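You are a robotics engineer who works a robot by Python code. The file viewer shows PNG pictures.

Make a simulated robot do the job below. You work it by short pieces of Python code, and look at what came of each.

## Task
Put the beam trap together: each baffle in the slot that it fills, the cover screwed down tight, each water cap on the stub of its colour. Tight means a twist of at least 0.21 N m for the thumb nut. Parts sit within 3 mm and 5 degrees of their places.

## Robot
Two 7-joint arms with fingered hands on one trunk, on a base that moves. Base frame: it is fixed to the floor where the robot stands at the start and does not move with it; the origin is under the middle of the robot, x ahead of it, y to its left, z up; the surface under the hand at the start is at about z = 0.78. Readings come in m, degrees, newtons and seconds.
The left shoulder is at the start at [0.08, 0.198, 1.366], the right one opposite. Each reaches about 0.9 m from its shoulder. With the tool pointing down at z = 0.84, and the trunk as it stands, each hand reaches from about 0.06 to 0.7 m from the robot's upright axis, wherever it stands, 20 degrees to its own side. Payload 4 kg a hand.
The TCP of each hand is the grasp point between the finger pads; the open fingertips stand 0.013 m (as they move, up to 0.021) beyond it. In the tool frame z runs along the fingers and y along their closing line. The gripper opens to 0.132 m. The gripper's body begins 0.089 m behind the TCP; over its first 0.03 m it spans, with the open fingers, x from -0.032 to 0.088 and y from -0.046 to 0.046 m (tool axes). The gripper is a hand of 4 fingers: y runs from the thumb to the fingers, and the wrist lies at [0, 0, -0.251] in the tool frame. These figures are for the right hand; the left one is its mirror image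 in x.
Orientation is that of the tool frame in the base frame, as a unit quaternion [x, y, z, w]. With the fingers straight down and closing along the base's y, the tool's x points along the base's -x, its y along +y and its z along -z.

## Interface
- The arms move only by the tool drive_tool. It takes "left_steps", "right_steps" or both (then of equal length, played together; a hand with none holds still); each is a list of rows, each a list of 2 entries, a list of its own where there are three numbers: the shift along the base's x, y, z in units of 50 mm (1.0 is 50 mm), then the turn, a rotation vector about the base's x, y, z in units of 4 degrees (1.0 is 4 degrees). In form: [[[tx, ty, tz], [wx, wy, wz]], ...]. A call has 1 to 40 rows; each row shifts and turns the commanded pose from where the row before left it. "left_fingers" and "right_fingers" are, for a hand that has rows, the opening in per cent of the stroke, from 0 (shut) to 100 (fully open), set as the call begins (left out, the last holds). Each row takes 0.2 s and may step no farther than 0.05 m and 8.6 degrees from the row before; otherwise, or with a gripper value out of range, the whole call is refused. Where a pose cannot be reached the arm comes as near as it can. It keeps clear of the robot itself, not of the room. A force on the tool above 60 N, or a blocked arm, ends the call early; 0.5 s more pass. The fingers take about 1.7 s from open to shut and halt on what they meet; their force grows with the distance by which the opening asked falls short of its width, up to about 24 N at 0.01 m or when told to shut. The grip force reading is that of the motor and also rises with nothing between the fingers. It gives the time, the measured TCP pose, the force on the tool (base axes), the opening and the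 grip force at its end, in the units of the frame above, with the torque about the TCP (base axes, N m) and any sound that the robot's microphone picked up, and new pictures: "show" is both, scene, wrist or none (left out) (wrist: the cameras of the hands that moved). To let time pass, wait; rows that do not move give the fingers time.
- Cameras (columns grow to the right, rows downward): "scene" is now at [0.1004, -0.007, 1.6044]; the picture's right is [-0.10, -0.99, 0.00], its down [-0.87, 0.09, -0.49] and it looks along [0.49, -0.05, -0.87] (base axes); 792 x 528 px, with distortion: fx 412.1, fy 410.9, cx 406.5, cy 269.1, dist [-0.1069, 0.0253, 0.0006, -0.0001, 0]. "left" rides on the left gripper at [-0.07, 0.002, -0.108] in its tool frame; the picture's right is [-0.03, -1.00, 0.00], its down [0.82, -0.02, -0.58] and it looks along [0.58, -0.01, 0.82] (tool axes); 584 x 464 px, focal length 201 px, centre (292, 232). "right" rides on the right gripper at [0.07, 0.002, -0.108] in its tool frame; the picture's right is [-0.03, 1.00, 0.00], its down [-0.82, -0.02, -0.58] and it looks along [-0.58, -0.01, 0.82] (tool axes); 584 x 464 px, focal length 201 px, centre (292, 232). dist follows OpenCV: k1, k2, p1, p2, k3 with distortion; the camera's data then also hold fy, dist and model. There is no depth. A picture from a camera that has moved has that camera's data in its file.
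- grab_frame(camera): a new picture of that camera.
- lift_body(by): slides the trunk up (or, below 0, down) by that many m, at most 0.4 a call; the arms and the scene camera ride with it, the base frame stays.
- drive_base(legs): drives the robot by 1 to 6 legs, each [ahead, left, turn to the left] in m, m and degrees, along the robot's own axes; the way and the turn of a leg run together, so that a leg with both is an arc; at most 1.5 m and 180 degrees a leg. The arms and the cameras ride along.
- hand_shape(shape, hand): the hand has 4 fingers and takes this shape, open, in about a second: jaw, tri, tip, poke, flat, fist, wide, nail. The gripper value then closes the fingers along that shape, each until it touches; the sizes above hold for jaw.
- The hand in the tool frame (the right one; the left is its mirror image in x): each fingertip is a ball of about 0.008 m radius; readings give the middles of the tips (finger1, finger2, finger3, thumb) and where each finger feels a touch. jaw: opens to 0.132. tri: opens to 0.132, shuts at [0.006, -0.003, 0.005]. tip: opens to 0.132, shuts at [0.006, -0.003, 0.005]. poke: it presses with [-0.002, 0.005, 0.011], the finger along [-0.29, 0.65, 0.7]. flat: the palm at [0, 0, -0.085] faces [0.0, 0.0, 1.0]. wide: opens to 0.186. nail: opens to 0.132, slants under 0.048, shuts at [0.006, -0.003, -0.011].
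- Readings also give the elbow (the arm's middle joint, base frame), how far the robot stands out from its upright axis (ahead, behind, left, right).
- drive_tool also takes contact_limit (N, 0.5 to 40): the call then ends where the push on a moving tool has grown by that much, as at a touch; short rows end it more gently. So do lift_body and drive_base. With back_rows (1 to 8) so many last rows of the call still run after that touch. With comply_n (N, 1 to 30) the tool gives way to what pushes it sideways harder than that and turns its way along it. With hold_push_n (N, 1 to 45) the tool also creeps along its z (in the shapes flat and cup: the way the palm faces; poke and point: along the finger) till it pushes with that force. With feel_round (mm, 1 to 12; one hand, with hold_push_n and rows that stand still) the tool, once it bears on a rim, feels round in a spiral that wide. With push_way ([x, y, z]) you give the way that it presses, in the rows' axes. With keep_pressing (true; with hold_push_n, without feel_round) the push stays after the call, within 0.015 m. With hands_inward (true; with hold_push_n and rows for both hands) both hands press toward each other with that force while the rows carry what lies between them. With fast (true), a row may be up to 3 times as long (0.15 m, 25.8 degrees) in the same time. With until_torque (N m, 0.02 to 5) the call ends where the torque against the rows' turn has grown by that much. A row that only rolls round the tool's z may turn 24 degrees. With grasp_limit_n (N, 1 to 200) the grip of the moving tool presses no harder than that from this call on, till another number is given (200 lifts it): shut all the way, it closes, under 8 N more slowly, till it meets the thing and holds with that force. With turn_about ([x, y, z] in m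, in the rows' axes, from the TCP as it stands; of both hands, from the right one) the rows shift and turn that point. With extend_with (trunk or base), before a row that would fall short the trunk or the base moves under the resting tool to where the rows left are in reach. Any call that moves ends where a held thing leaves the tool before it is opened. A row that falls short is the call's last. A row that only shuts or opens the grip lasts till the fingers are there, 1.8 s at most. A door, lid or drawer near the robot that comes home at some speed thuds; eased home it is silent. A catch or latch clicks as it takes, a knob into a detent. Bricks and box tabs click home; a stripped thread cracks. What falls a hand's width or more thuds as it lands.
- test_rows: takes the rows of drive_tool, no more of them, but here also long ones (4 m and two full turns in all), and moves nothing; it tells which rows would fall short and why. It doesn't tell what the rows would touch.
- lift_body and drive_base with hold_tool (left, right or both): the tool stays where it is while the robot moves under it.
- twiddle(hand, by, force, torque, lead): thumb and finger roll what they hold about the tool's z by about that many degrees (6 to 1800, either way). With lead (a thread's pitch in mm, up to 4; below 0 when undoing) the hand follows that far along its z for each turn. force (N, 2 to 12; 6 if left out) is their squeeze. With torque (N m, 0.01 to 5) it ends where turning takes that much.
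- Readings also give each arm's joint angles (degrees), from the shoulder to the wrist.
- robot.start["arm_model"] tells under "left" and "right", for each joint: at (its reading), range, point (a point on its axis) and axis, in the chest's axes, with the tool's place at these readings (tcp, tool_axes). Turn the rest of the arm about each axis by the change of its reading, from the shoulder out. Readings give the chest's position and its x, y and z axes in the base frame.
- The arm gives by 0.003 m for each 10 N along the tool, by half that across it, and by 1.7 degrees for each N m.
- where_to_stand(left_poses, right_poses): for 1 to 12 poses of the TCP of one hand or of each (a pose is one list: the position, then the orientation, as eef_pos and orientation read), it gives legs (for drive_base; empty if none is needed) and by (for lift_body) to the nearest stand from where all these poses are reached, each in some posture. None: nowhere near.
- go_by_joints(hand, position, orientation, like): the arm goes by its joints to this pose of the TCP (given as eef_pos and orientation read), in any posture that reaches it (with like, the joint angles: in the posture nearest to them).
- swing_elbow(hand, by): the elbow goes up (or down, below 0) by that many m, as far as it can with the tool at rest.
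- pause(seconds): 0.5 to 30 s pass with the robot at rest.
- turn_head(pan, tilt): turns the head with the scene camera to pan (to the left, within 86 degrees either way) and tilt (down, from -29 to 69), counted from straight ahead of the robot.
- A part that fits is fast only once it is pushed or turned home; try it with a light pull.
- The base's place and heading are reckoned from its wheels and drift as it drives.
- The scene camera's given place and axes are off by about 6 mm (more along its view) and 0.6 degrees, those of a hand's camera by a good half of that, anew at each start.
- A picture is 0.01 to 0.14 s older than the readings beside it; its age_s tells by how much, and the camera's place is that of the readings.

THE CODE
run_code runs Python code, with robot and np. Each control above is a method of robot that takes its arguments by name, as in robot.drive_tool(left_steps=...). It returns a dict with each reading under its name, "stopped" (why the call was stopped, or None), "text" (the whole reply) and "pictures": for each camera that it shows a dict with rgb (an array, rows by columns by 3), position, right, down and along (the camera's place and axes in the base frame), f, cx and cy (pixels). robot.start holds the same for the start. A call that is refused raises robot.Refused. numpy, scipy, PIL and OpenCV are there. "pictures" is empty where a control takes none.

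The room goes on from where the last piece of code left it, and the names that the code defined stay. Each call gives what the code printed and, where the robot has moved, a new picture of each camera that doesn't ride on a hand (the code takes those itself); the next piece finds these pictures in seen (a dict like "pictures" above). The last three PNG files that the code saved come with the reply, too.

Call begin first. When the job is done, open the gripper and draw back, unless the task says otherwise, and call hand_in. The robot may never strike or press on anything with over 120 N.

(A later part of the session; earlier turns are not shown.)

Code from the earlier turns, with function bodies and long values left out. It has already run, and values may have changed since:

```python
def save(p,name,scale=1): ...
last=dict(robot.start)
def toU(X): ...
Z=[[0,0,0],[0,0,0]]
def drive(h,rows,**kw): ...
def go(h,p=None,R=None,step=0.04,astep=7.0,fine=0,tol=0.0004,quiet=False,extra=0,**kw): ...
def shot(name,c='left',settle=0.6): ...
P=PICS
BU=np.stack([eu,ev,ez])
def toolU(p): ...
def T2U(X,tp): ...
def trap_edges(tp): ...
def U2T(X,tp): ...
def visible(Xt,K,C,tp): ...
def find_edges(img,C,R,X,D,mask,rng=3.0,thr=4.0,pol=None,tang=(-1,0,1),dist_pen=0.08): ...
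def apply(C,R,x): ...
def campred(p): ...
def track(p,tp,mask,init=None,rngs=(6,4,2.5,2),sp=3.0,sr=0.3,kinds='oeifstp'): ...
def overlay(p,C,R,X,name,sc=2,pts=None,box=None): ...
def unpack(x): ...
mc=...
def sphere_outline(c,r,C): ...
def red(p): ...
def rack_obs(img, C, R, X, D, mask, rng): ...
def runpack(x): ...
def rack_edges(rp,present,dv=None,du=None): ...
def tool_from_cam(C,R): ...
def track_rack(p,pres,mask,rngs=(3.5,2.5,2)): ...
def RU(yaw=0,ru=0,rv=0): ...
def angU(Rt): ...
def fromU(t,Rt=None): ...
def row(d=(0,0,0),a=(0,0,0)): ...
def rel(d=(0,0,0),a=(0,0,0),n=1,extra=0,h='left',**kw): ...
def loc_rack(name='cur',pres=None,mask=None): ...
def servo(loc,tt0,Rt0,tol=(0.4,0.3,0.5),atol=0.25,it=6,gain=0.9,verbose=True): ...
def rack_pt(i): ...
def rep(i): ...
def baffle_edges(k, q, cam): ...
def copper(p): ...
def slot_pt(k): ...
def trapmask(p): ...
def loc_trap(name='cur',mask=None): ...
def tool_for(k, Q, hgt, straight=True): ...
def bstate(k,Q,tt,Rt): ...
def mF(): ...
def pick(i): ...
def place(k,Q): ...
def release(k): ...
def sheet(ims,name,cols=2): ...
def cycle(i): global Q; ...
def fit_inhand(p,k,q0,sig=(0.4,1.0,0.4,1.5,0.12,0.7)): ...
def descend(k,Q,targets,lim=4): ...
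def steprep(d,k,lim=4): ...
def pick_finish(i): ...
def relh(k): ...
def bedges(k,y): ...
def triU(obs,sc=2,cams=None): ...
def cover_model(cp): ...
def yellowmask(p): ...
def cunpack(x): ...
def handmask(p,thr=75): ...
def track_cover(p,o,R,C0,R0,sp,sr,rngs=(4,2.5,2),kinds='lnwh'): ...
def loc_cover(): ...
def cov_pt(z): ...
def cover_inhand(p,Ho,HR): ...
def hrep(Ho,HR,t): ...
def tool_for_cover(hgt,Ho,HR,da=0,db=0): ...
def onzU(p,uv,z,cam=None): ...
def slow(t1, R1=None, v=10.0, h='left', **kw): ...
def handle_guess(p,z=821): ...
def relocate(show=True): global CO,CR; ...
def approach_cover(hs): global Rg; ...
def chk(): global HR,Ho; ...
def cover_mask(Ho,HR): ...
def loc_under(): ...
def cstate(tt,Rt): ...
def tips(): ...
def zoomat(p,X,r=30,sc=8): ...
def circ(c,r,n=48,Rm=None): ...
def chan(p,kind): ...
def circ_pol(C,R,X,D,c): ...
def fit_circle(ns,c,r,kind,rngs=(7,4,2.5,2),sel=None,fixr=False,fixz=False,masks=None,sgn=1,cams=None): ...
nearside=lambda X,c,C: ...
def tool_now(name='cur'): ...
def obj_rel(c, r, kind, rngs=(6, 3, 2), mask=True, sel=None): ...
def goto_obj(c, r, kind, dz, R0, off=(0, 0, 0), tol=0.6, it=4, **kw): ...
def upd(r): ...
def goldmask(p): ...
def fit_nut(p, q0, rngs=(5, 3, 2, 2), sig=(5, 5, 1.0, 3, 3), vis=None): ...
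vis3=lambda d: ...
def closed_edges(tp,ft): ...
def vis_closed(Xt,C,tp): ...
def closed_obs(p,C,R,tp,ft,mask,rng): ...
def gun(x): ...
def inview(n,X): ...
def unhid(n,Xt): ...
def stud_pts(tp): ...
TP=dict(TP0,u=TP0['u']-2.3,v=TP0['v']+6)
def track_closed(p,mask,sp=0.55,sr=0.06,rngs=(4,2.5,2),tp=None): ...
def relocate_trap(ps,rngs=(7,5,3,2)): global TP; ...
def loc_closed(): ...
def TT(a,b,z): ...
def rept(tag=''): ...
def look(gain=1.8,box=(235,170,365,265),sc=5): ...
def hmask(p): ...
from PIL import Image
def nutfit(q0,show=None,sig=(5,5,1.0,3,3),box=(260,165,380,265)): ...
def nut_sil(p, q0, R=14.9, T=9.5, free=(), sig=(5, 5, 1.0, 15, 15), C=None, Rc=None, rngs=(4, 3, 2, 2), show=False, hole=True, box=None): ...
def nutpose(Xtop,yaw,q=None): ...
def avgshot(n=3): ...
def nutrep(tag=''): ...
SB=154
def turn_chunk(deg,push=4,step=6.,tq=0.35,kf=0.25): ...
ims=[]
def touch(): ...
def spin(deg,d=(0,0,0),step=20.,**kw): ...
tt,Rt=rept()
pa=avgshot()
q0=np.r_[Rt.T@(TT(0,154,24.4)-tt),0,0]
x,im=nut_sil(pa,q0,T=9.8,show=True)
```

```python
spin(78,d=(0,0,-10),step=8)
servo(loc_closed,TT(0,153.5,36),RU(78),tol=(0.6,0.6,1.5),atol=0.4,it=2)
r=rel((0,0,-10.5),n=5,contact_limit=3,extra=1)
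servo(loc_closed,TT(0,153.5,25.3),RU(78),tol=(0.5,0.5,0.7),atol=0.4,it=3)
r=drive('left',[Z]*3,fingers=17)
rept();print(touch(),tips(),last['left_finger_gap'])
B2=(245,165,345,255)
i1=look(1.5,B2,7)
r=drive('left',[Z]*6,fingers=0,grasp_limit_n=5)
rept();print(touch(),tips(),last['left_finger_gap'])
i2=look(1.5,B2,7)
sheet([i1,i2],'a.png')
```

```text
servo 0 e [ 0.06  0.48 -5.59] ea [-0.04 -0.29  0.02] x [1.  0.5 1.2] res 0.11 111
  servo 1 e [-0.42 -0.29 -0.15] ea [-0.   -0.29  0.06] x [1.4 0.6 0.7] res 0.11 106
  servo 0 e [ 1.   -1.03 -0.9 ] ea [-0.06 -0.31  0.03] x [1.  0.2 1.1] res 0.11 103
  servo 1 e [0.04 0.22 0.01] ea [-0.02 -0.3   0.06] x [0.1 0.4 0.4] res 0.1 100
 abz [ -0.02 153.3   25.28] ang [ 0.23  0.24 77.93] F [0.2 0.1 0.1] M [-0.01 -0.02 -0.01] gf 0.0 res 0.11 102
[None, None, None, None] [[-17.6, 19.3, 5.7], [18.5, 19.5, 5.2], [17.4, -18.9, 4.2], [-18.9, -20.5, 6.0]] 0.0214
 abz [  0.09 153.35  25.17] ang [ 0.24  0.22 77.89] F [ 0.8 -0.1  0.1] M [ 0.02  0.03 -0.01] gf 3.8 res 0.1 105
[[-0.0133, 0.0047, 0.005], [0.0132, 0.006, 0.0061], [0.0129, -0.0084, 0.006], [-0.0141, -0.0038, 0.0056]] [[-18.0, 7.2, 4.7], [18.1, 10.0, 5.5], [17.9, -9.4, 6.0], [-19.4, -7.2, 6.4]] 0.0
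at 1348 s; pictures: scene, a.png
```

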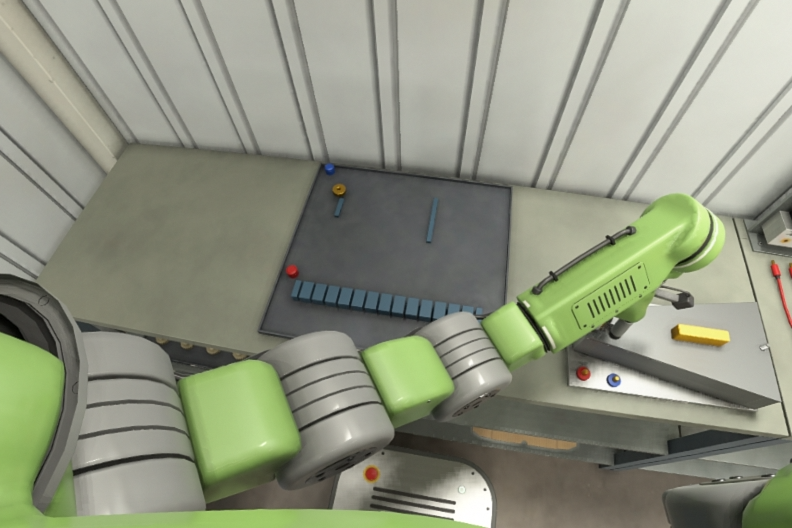

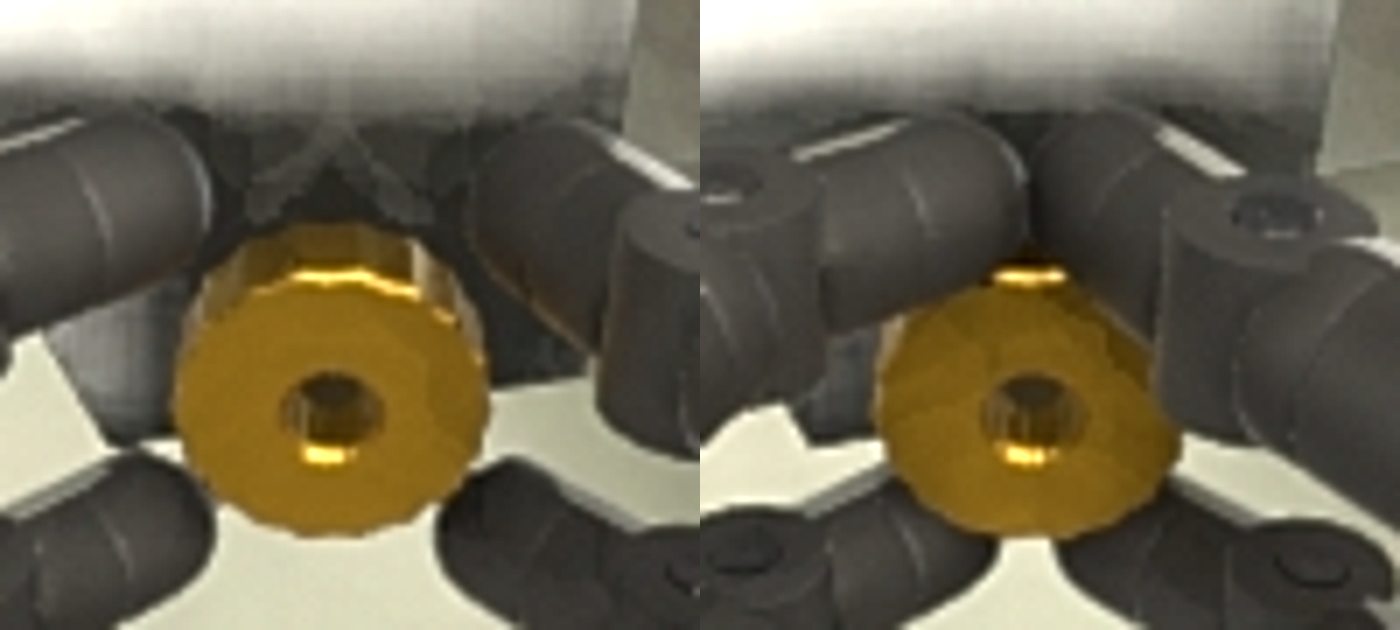

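```python
def stroke(total=None,chunk=55,tq=0.3,step=7.,pics=None,kf=0.25,jmin=-163):
    done=0
    while True:
        left=last['left_joint angles'][6]-jmin
        if total is not None: left=min(left,total-done)
        if left<4: break
        deg=min(chunk,left);n=int(np.ceil(deg/step));F=mF()
        d=np.r_[np.clip(F[:2]*kf,-1,1)*(np.abs(F[:2])>1),-1.25*deg/360+np.clip((F[2]-1)*0.2,-.5,.5)]
        r=drive('left',[row(d/n,(0,0,-deg/n))]*n,until_torque=tq)
        m=toU(last['left_moment'])[2]
        tt,Rt=rept('Mend %.2f'%m);done+=deg
        if pics is not None: pics.append(look(1.5,B2,4))
        if r['stopped']: break
    return r
ims=[]
r=stroke(pics=ims);print(touch(),tips(),last['left_joint angles'])
sheet(ims,'a.png',3)
```

```text
Mend 0.04 abz [  0.9  152.9   23.51] ang [ 0.34  0.11 23.31] F [-1.7 -1.4  1.6] M [-0.01  0.02  0.01] gf 4.9 res 0.24 109
Mend -0.01 abz [  0.51 152.72  23.54] ang [ -0.12   0.27 -32.27] F [-2.4 -1.7 -0.1] M [-0.   -0.05  0.02] gf 5.0 res 0.11 161
Mend 0.05 abz [ -0.56 151.72  23.17] ang [ -0.01   0.34 -87.05] F [-1.5  3.9 -0.2] M [ 0.05 -0.01 -0.01] gf 4.8 res 0.15 67
Mend 0.00 abz [  0.22 152.39  22.36] ang [  -0.06    0.12 -142.17] F [-0.5  4.4  0.7] M [0.05 0.03 0.01] gf 4.9 res 0.16 143
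Mend 0.03 abz [  0.06 153.79  22.39] ang [  0.12  -0.19 162.77] F [ 2.5  2.5 -0.2] M [-0.01 -0.03  0.03] gf 5.2 res 0.07 88
Mend 0.02 abz [  0.64 153.87  22.4 ] ang [  0.32   0.04 107.98] F [1.5 2.  2.4] M [ 0.01 -0.01 -0.02] gf 4.9 res 0.28 96
Mend 0.03 abz [  0.44 153.98  22.27] ang [ -0.05   0.33 100.84] F [2.2 1.1 1.2] M [0.04 0.03 0.01] gf 5.0 res 0.21 102
[[-0.0143, 0.005, 0.0048], [0.0138, 0.0055, 0.0048], [0.0141, -0.0056, 0.0045], [-0.0152, -0.003, 0.0032]] [[-17.9, 9.2, 4.8], [17.6, 7.0, 4.7], [17.8, -8.8, 5.3], [-20.0, -5.2, 3.6]] [-53.6, 33.8, 29.3, 40.5, 133.3, 130.0, -162.6]
at 1364 s; pictures: scene, a.png
```

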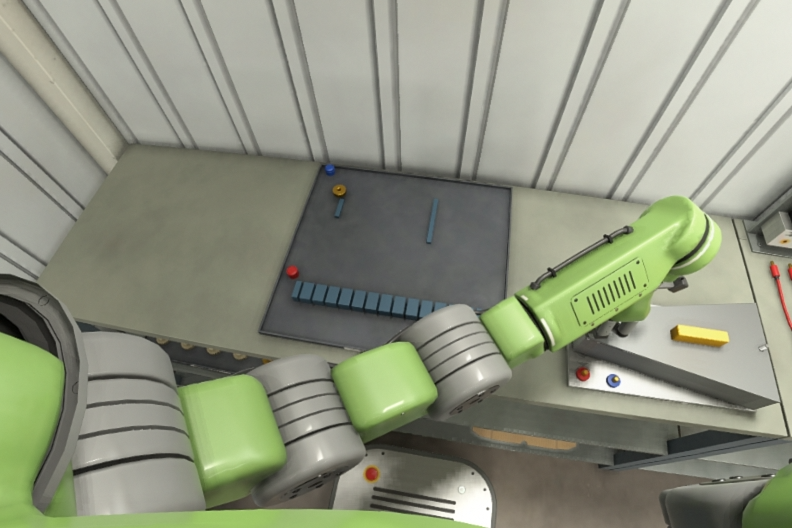

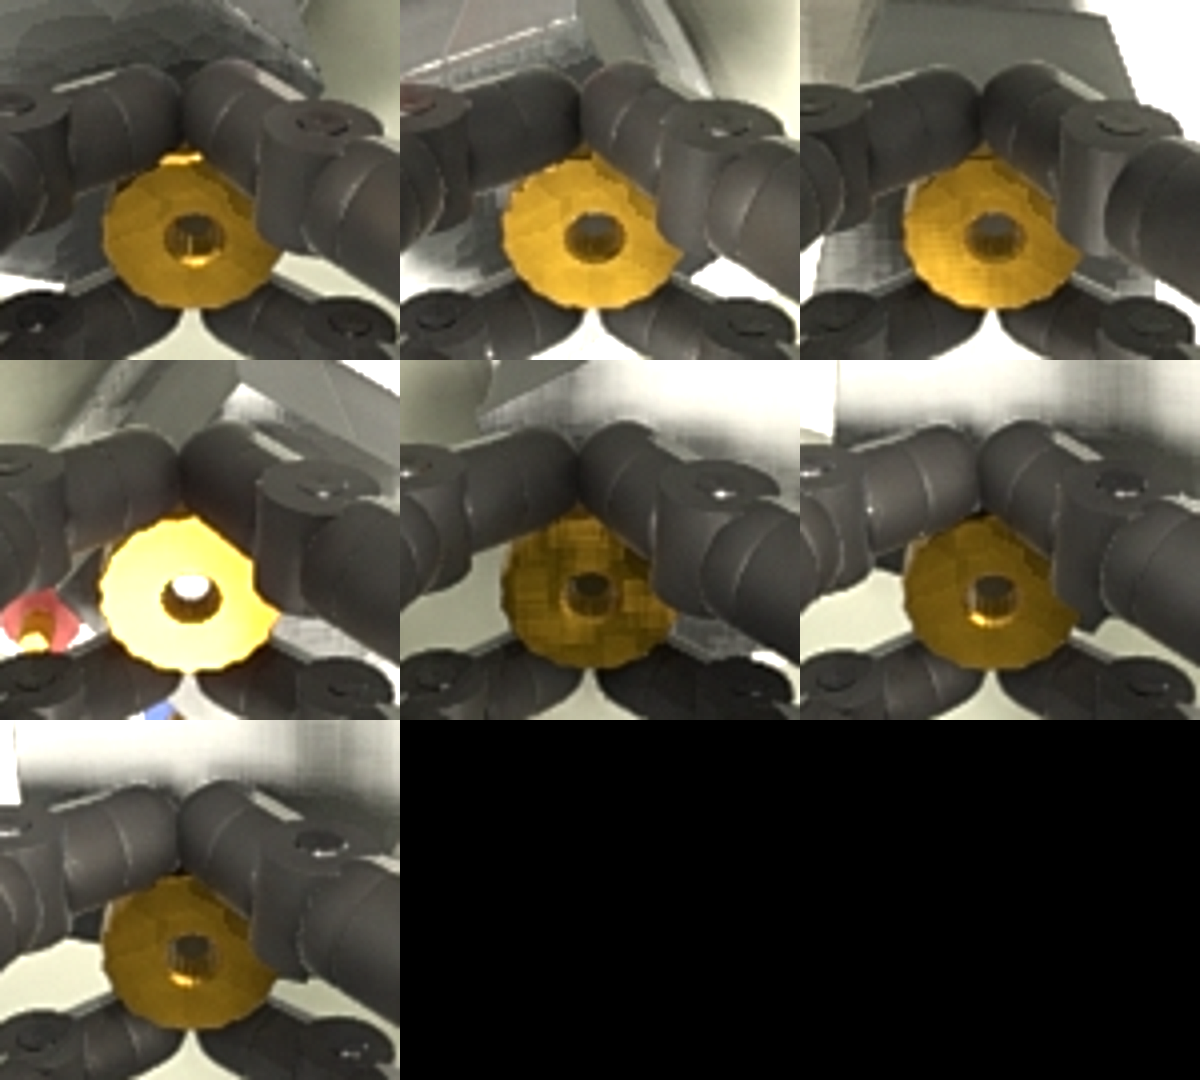

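```python
def nut_height(z0):
    tt,Rt,t=loc_closed();pa=avgshot()
    q0=np.r_[Rt.T@(TT(0,SB,z0)-tt),0,0]
    x=nut_sil(pa,q0,T=9.8,sig=(3,3,3,1,1))
    c=U2T(tt+Rt@x[:3],TP);C=U2T(tt+Rt@mc,TP);d=c-C;s=(np.array([0,SB])-C[:2])@d[:2]/(d[:2]@d[:2]);c2=C+s*d
    print('  nut top',np.round(c,2),'on the stud axis z',np.round(c2,2));return c,c2
def unwind(z,jmax=162,bc=153.5):
    r=drive('left',[Z]*5,fingers=24)
    print('  open',touch(),last['left_finger_gap'])
    assert all(x is None for x in touch())
    deg=jmax-last['left_joint angles'][6]
    spin(deg,step=15,until_torque=0.3)
    yaw=angU(toolU(shot('cur'))[1])[2]
    servo(loc_closed,TT(0,bc,z),RU(yaw),tol=(0.6,0.6,0.7),atol=0.5,it=3,verbose=False)
    rept('unwound');print(last['left_joint angles'],touch())
unwind(24.0)
nut_height(23.2)
r=drive('left',[Z]*6,fingers=0,grasp_limit_n=6)
rept();print(touch(),tips(),last['left_finger_gap'])
ims=[]
r=stroke(pics=ims);print(touch(),tips(),last['left_joint angles'])
sheet(ims,'a.png',4)
```

```text
open [None, None, None, None] 0.0323
unwound abz [  0.18 153.67  23.71] ang [-0.13  0.27 65.02] F [-0.3 -0.1 -0. ] M [-0.01 -0.02  0.02] gf 0.0 res 0.13 105
[-53.6, 45.7, -0.5, 63.7, 126.7, 139.6, 155.1] [None, None, None, None]
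  nut [-0.24 -0.06  0.   -0.32  0.36 14.9   9.8 ] sd [0.6 0.1 0.9 0.8 0.8] res 0.19 43 1 32
  nut top [  0.02 153.46  23.72] on the stud axis z [  0.21 153.91  22.95]
 abz [  0.19 153.38  23.69] ang [-0.06  0.27 65.05] F [-0.3  0.7  0.4] M [-0.01  0.01  0.07] gf 4.4 res 0.16 108
[[-0.0144, 0.0061, 0.0046], [0.0135, 0.0081, 0.0046], [0.0137, -0.008, 0.0049], [-0.0128, -0.0069, 0.005]] [[-18.4, 7.4, 5.1], [17.8, 10.1, 4.8], [18.1, -10.4, 5.9], [-19.1, -8.7, 4.6]] 0.0046
Mend 0.00 abz [  0.3  153.13  22.63] ang [ 0.11  0.33 10.22] F [ 0.1 -0.9  0. ] M [0.   0.01 0.04] gf 4.3 res 0.28 119
Mend 0.04 abz [  0.05 153.1   22.93] ang [  0.09   0.1  -44.87] F [-0.7  1.3 -0.3] M [-0.03 -0.04  0.01] gf 4.7 res 0.18 153
Mend 0.04 abz [ -0.07 151.91  22.7 ] ang [  0.19   0.23 -99.86] F [-0.8  2.3 -0.1] M [-0.01  0.01  0.03] gf 5.9 res 0.19 61
Mend 0.02 abz [  0.58 152.69  22.3 ] ang [  -0.3    -0.13 -155.21] F [-3.2  1.  -0.1] M [ 0.02 -0.01  0.07] gf 5.8 res 0.1 134
Mend 0.04 abz [  0.05 153.57  21.78] ang [ -0.47   0.12 149.75] F [2.4 1.3 2.4] M [ 0.01 -0.07 -0.01] gf 5.6 res 0.09 83
Mend 0.05 abz [  0.47 153.76  22.5 ] ang [ -0.     0.43 101.19] F [-0.2 -3.4  1.2] M [-0.05 -0.04  0.01] gf 6.4 res 0.22 103
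[[-0.014, 0.0054, 0.0057], [0.0137, 0.0061, 0.0042], [0.014, -0.0061, 0.0047], [-0.0144, -0.0043, 0.0051]] [[-17.7, 7.5, 5.5], [18.2, 7.8, 4.2], [17.5, -8.0, 4.6], [-18.5, -6.4, 4.0]] [-53.5, 32.2, 35.2, 35.2, 134.7, 128.0, -161.0]
at 1394 s; pictures: scene, a.png
```

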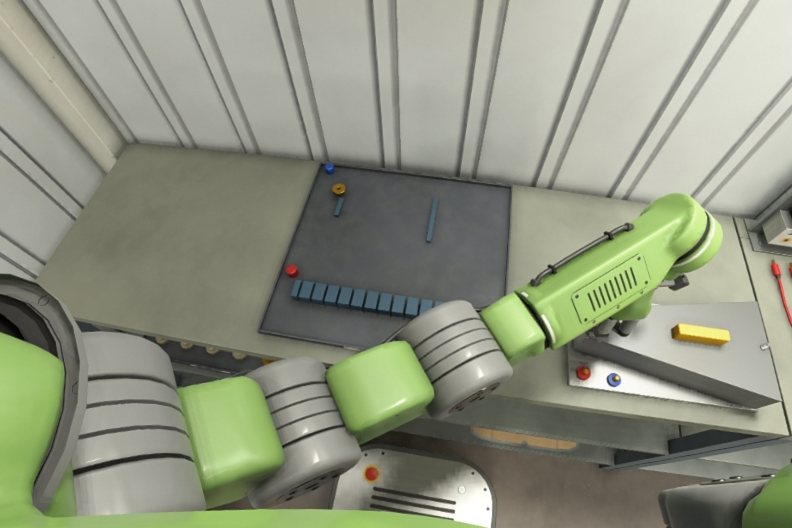

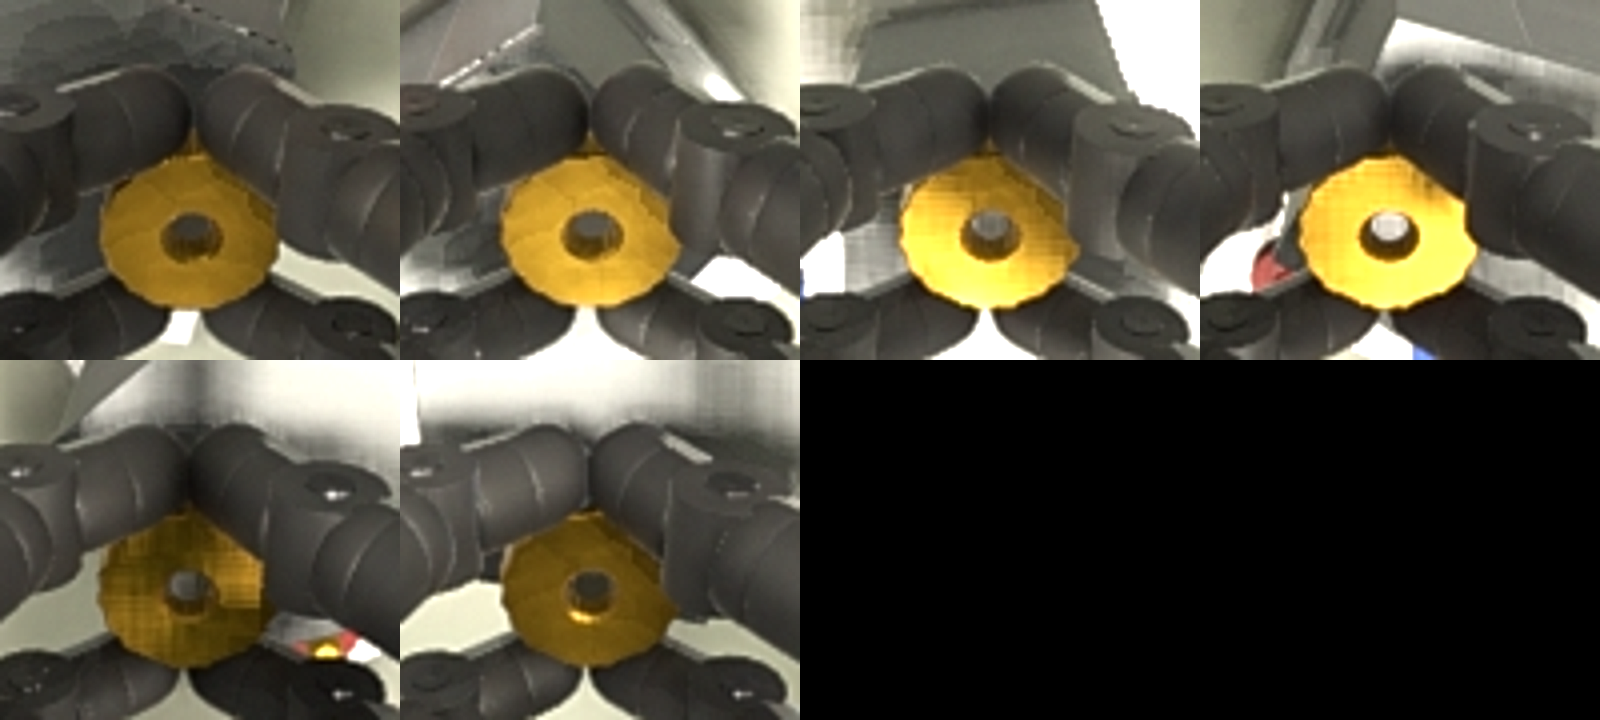

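```python
unwind(22.8)
nut_height(22)
r=drive('left',[Z]*6,fingers=0,grasp_limit_n=6)
rept();print(touch(),tips(),last['left_finger_gap'])
ims=[]
r=stroke(pics=ims,tq=0.14,step=4,chunk=40);print(touch(),tips(),last['left_joint angles'])
sheet(ims,'a.png',4)
```

```text
open [None, None, None, None] 0.0318
unwound abz [ -0.58 153.83  22.26] ang [ 0.05 -0.07 63.85] F [ 0.2 -0.2 -0.4] M [ 0.    0.   -0.05] gf 0.1 res 0.15 101
[-53.9, 44.9, 1.2, 63.1, 125.7, 140.4, 153.4] [None, None, None, None]
  nut [-0.14  0.86 -0.29  0.06  0.12 14.9   9.8 ] sd [0.7 0.1 0.9 0.8 0.8] res 0.22 42 0 32
  nut top [  0.14 153.35  22.55] on the stud axis z [  0.36 153.83  21.74]
 abz [ -0.69 153.58  22.07] ang [ 0.12 -0.17 63.9 ] F [1.  0.4 0.2] M [-0.   -0.01  0.05] gf 4.5 res 0.14 105
[[-0.013, 0.0073, 0.005], [0.0135, 0.0075, 0.005], [0.0139, -0.0068, 0.0049], [-0.0137, -0.0041, 0.0051]] [[-18.1, 9.1, 4.9], [18.0, 10.5, 4.7], [18.0, -10.4, 5.7], [-19.5, -7.7, 4.2]] 0.0026
Mend 0.03 abz [  0.5  152.86  21.77] ang [-0.11 -0.08 23.97] F [2.6 2.5 0.1] M [ 0.04 -0.04  0.  ] gf 6.1 res 0.26 107
Mend -0.01 abz [  0.55 152.03  21.14] ang [ -0.19   0.07 -16.06] F [-0.3 -1.8  0.1] M [ 0.03 -0.05  0.02] gf 5.4 res 0.14 143
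Mend 0.00 abz [  0.4  153.08  21.46] ang [  0.32   0.11 -56.3 ] F [-2.4 -2.9 -0.2] M [-0.01 -0.01  0.02] gf 6.2 res 0.2 123
Mend 0.02 abz [  0.32 151.81  21.59] ang [  0.24   0.26 -96.19] F [-3.4  1.1 -0.3] M [-0.03 -0.    0.03] gf 6.0 res 0.18 72
Mend 0.00 abz [  0.37 151.68  21.16] ang [  -0.05   -0.05 -136.23] F [-0.9  3.6  0. ] M [0.01 0.03 0.01] gf 6.3 res 0.2 126
Mend 0.00 abz [ -0.08 153.34  21.07] ang [   0.2    -0.05 -176.21] F [2.3 2.1 0.1] M [0.03 0.   0.05] gf 5.8 res 0.09 124
Mend 0.05 abz [  0.25 154.32  21.36] ang [  0.03   0.04 143.78] F [ 2.8 -2.6 -0. ] M [ 0.03 -0.01  0.03] gf 5.8 res 0.1 76
Mend 0.02 abz [  0.36 153.79  21.81] ang [  0.09  -0.25 103.75] F [ 2.9  1.  -0. ] M [ 0.01 -0.    0.03] gf 5.9 res 0.25 101
Mend 0.07 abz [  0.74 153.91  21.55] ang [ 0.05  0.11 99.67] F [-0.8  2.1 -0.3] M [ 0.02 -0.01  0.01] gf 5.7 res 0.23 104
[[-0.014, 0.0046, 0.0049], [0.0142, 0.0053, 0.0048], [0.014, -0.0056, 0.0048], [-0.0163, -0.0034, 0.0026]] [[-17.7, 8.5, 4.5], [17.9, 6.4, 5.1], [17.9, -7.9, 5.0], [-19.9, -4.6, 4.1]] [-53.6, 32.4, 36.2, 34.0, 134.2, 128.4, -162.7]
at 1432 s; pictures: scene, a.png
```

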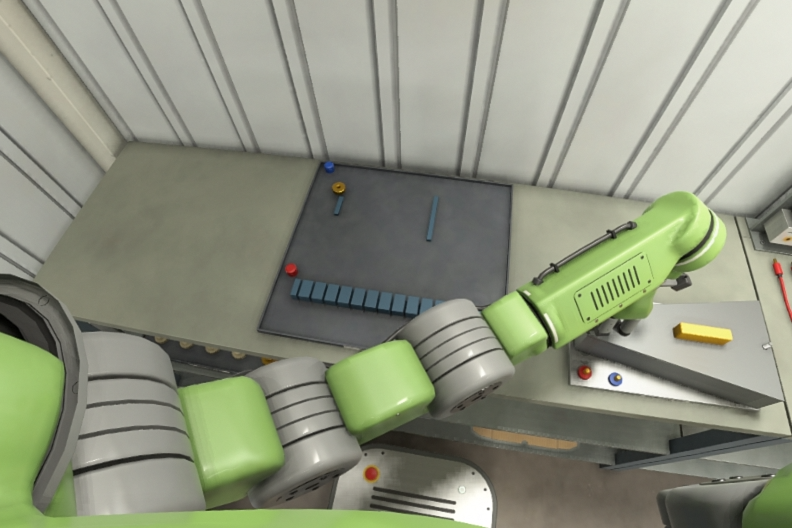

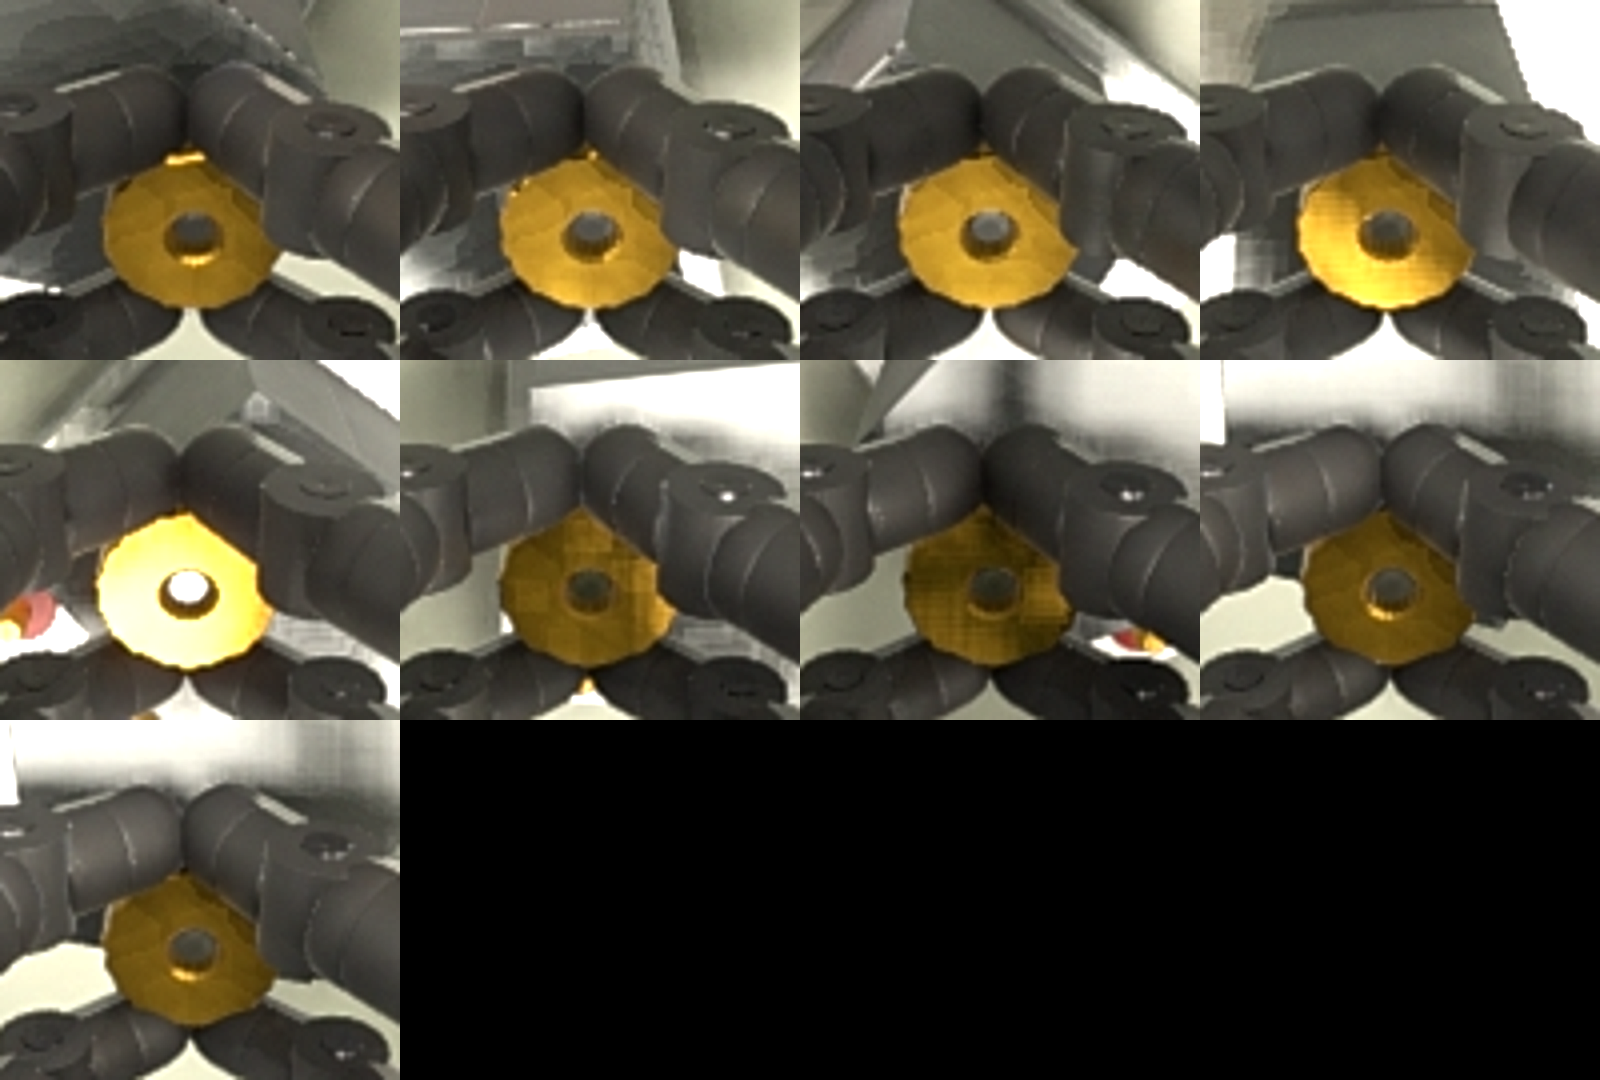

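```python
unwind(22.0)
nut_height(20.7)
r=drive('left',[Z]*6,fingers=0,grasp_limit_n=6)
rept();print(touch(),tips(),last['left_finger_gap'])
ims=[]
r=stroke(pics=ims,tq=0.14,step=4,chunk=40);print(touch(),tips(),last['left_joint angles'])
sheet(ims,'a.png',4)
```

```text
open [None, None, None, None] 0.0332
unwound abz [  0.27 153.63  21.9 ] ang [ 0.27  0.25 64.39] F [-0.1 -0.1 -0.2] M [-0.02  0.    0.03] gf 0.1 res 0.17 104
[-53.7, 45.8, 0.6, 63.2, 125.1, 141.6, 152.9] [None, None, None, None]
  nut [-1.    0.01 -0.5  -0.27  0.24 14.9   9.8 ] sd [0.7 0.1 0.9 0.8 0.8] res 0.19 42 0 31
  nut top [ -0.14 152.75  22.43] on the stud axis z [  0.33 153.86  20.56]
 abz [  0.16 153.32  21.62] ang [ 0.29  0.2  64.27] F [-0.5 -0.4  0.2] M [-0.   -0.02 -0.05] gf 5.6 res 0.17 106
[[-0.0144, 0.0051, 0.0045], [0.013, 0.0059, 0.005], [0.0141, -0.0082, 0.0048], [-0.0152, -0.004, 0.0042]] [[-17.4, 8.8, 3.8], [18.3, 8.4, 4.0], [18.0, -11.1, 5.7], [-19.0, -5.8, 5.1]] 0.0005
Mend 0.03 abz [  0.92 152.85  20.79] ang [ 0.3   0.31 24.66] F [-0.1  1.5 -0. ] M [0.   0.   0.03] gf 5.7 res 0.22 106
Mend 0.03 abz [  0.77 151.96  20.06] ang [  0.16   0.09 -15.7 ] F [-2.  -2.1  0. ] M [0.01 0.01 0.03] gf 6.5 res 0.15 146
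Mend 0.02 abz [  0.13 152.48  20.21] ang [ -0.19   0.16 -55.75] F [-4.1  4.2 -0. ] M [0.   0.01 0.02] gf 5.9 res 0.19 129
Mend -0.04 abz [  0.61 151.43  21.62] ang [ -0.1    0.25 -95.59] F [-0.5 -1.8  0.1] M [-0.03 -0.03 -0.04] gf 6.1 res 0.21 70
Mend 0.07 abz [  0.19 151.31  21.6 ] ang [   0.12    0.24 -135.67] F [-3.4  0.2 -0.2] M [-0.04  0.06  0.06] gf 6.0 res 0.14 126
Mend 0.12 abz [ -0.54 152.53  21.64] ang [  -0.21    0.27 -175.12] F [0.2 1.8 0.2] M [-0.02  0.04  0.15] gf 5.9 res 0.08 123
   >> stopped in row 8 (left hand): the torque grew by the amount asked; the commanded pose is now the measured one
Mend 0.14 abz [ -0.93 153.5   21.62] ang [ -0.1   -0.29 155.48] F [0.8 1.5 0.7] M [-0.02 -0.01  0.15] gf 6.3 res 0.07 81
[[-0.0164, 0.0071, 0.0052], [0.0151, 0.0003, 0.0026], None, None] [[-17.8, 10.0, 5.9], [17.9, -1.7, 1.6], [18.0, -9.1, 6.0], [-19.5, 4.2, 2.3]] [-53.9, 34.1, 29.4, 41.8, 130.9, 133.0, -109.7]
at 1467 s; pictures: scene, a.png
```

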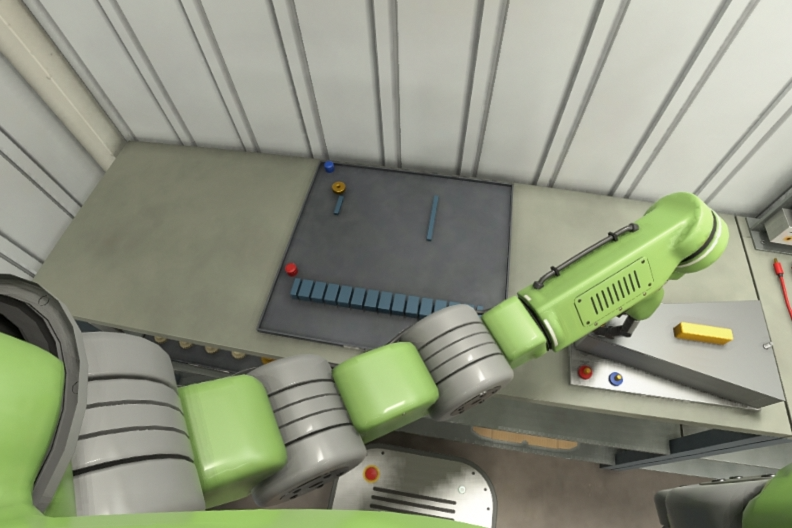

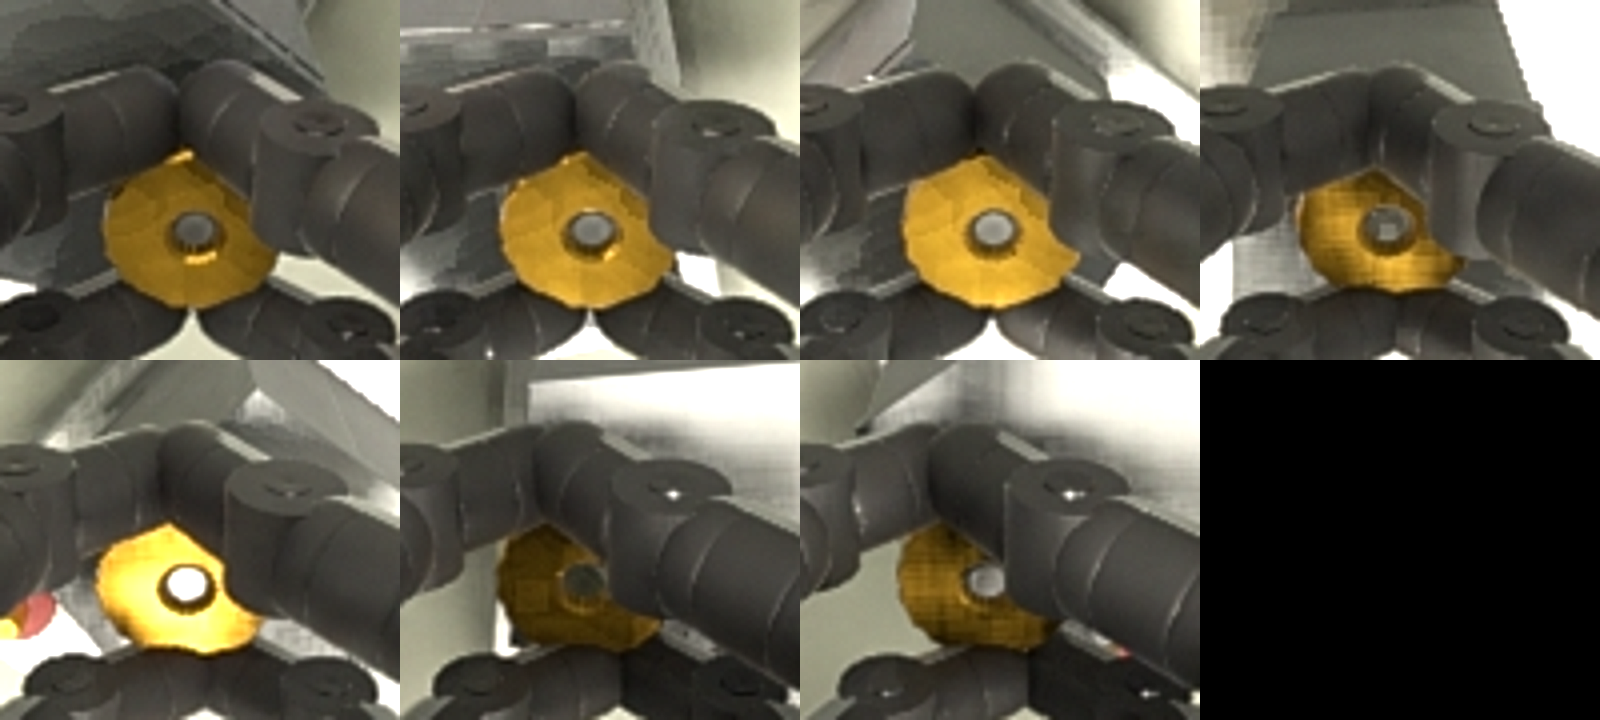

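```python
r=drive('left',[Z]*8,fingers=40)
rept();print(touch(),tips(),last['left_finger_gap'])
r=rel((0,0,22),n=5,contact_limit=5)
spin(204,step=15)
rept();print(last['left_joint angles'])
servo(loc_closed,TT(-18,153.5,42),RU(0),tol=(0.6,0.6,1.0),atol=0.4,it=3,verbose=False)
rept();c,c2=nut_height(20)
save(P['cur'],'a.png',2)
```

```text
abz [ -1.08 153.41  21.17] ang [ -0.11  -0.22 155.17] F [ 0.4 -0.1 -0.2] M [ 0.04  0.02 -0.01] gf 0.1 res 0.08 81
[None, None, None, None] [[-18.5, 35.0, 5.9], [17.2, 34.7, 5.4], [18.4, -34.1, 4.9], [-17.7, -35.5, 4.6]] 0.0531
 abz [ -0.85 154.11  43.8 ] ang [ 0.21  0.11 -1.14] F [-0.3 -0.   0.2] M [-0.02  0.01  0.02] gf 0.2 res 0.17 159
[-53.9, 44.4, 5.5, 63.2, 119.0, 148.9, 81.7]
 abz [-17.02 153.85  42.52] ang [-0.1   0.2   0.12] F [-0.1  0.  -0.1] M [-0.   -0.01  0.  ] gf 0.1 res 0.18 144
  nut [16.97  0.69 21.25  0.11  0.37 14.9   9.8 ] sd [0.4 0.1 0.6 0.8 0.8] res 0.31 51 28 32
  nut top [ -0.12 153.26  21.21] on the stud axis z [  0.02 153.27  21.  ]
at 1482 s; pictures: scene, a.png
```

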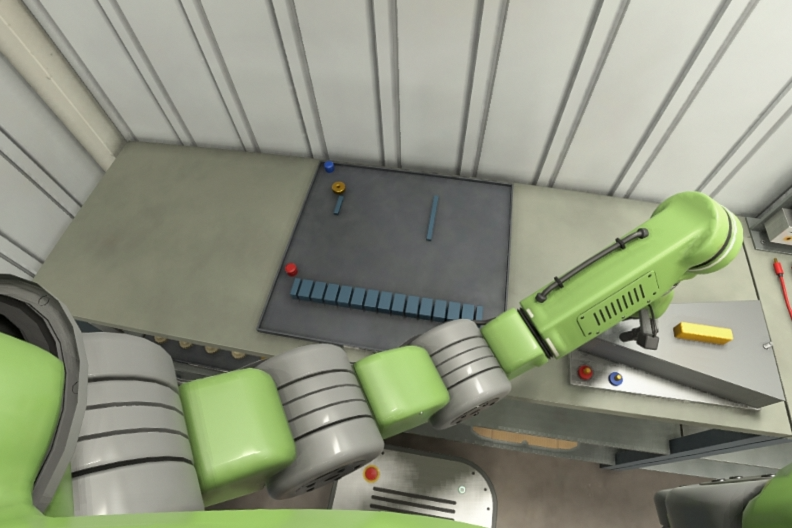

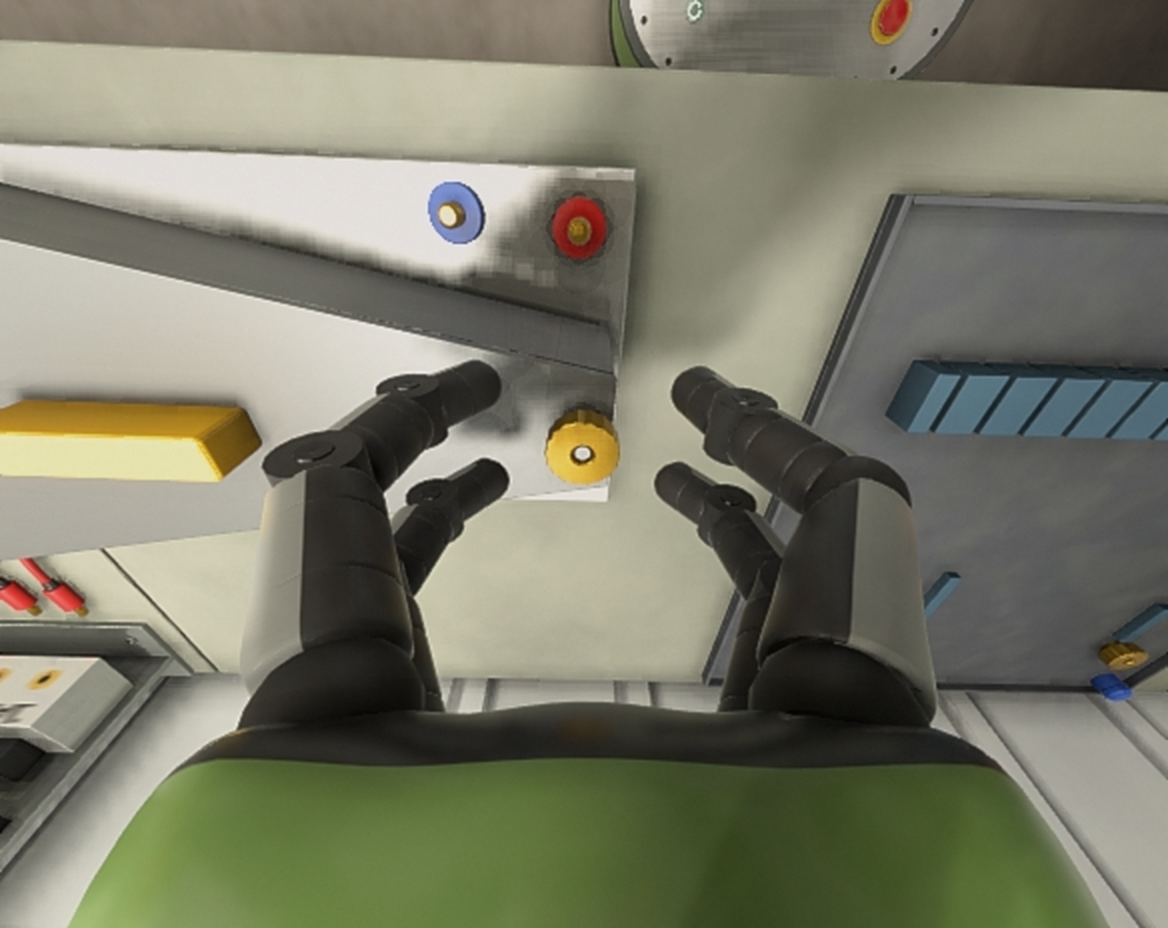

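```python
def wrench(n=6):
    Fs=[];Ms=[]
    for i in range(n):
        upd(robot.pause(seconds=0.5));Fs.append(mF());Ms.append(toU(last['left_moment']))
    return np.mean(Fs,0),np.mean(Ms,0),np.std(Ms,0)[2]
r=rel((0,0,-20),n=7,contact_limit=3,extra=1)
servo(loc_closed,TT(-18,153.4,21.2),RU(0),tol=(0.5,0.5,0.6),atol=0.4,it=4,verbose=False)
rept()
F0,M0_,sd=wrench(8);print(F0,M0_,sd)
B3=(235,175,355,275)
i1=look(1.5,B3,6)
r=drive('left',[Z]*8,fingers=0,grasp_limit_n=200)
rept();print(touch(),tips(),last['left_finger_gap'])
i2=look(1.5,B3,6);sheet([i1,i2],'a.png')
```

```text
abz [-18.65 153.53  21.59] ang [-0.13  0.12  0.2 ] F [-0.3  0.   0.3] M [-0.01  0.01  0.01] gf 0.0 res 0.17 129
[ 0.104   0.1251 -0.03  ] [ 0.0148  0.0097 -0.0013] 0.012686114456365276
 abz [-18.55 153.43  20.45] ang [-0.1   0.22  0.24] F [ 0.1  1.3 -2. ] M [0.02 0.06 0.07] gf 23.5 res 0.17 131
[None, [0.0185, 0.0148, 0.0041], [0.0196, -0.0152, 0.0048], None] [[-18.8, 4.3, 3.3], [17.6, 19.8, 4.3], [18.1, -19.5, 3.8], [-17.5, -4.9, 3.5]] 0.0086
at 1500 s; pictures: scene, a.png
```

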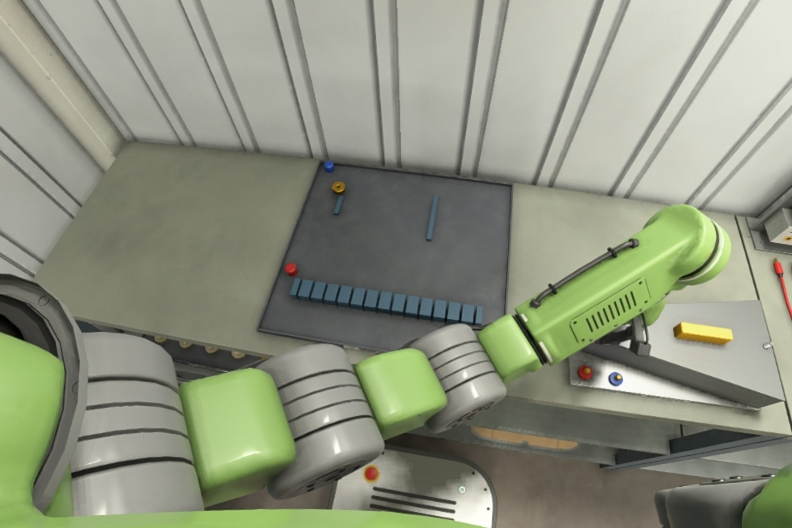

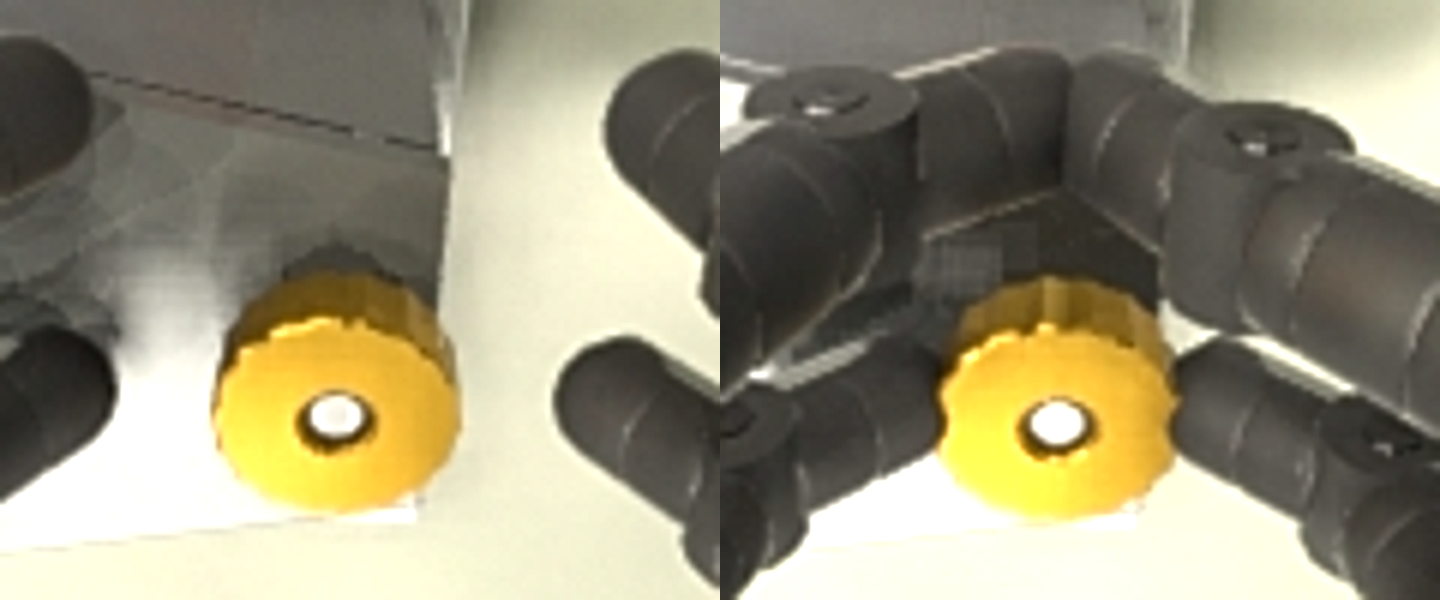

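```python
def tight_step(deg,n=3,xo=18.,tq=0.3):
    tt,Rt=toolU(P['cur']);ta=Rt@np.array([xo,0,5.]);F=mF()
    d=np.r_[np.clip(F[:2]*0.2,-1,1)*(np.abs(F[:2])>1.5),0]
    k=max(2,int(np.ceil(deg/2.)))
    r=drive('left',[row(d/k,(0,0,-deg/k))]*k,turn_about=list(map(float,BU.T@ta/1000)),until_torque=tq)
    Fe=toU(last['left_wrist_force']);Me=toU(last['left_moment']);mne=(Me-np.cross(ta/1000,Fe))[2]
    F,M,sd=wrench(n);p=shot('cur',settle=0);tt,Rt=toolU(p);ta=Rt@np.array([xo,0,5.])
    mn=(M-M0_-np.cross(ta/1000,F-F0))[2]
    print('yaw %.1f'%angU(Rt)[2],'twist end %.3f mean %.3f'%(mne,mn),'F',np.round(F,1),[None if x is None else np.round(np.array(x)*1000,1).tolist() for x in touch()],'gf',last['left_gripper_force'])
    return mn
ims=[]
for k in range(8):
    mn=tight_step(5);ims.append(look(1.3,(255,205,335,275),5))
    if mn>0.25: break
sheet(ims,'a.png',4)
```

```text
yaw -4.8 twist end 0.081 mean 0.085 F [-1.9  0.3 -3. ] [None, [20.8, 15.7, 4.2], [19.9, -14.5, 3.9], None] gf 23.1
yaw -9.5 twist end 0.184 mean 0.202 F [-3.8  2.6 -1.4] [None, [19.0, 13.7, 4.2], [19.6, -15.5, 3.9], None] gf 24.1
yaw -14.1 twist end 0.242 mean 0.259 F [-4.5  4.5 -0.5] [None, [18.9, 14.7, 4.4], [19.4, -15.0, 3.6], None] gf 23.8
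at 1510 s; pictures: scene, a.png
```

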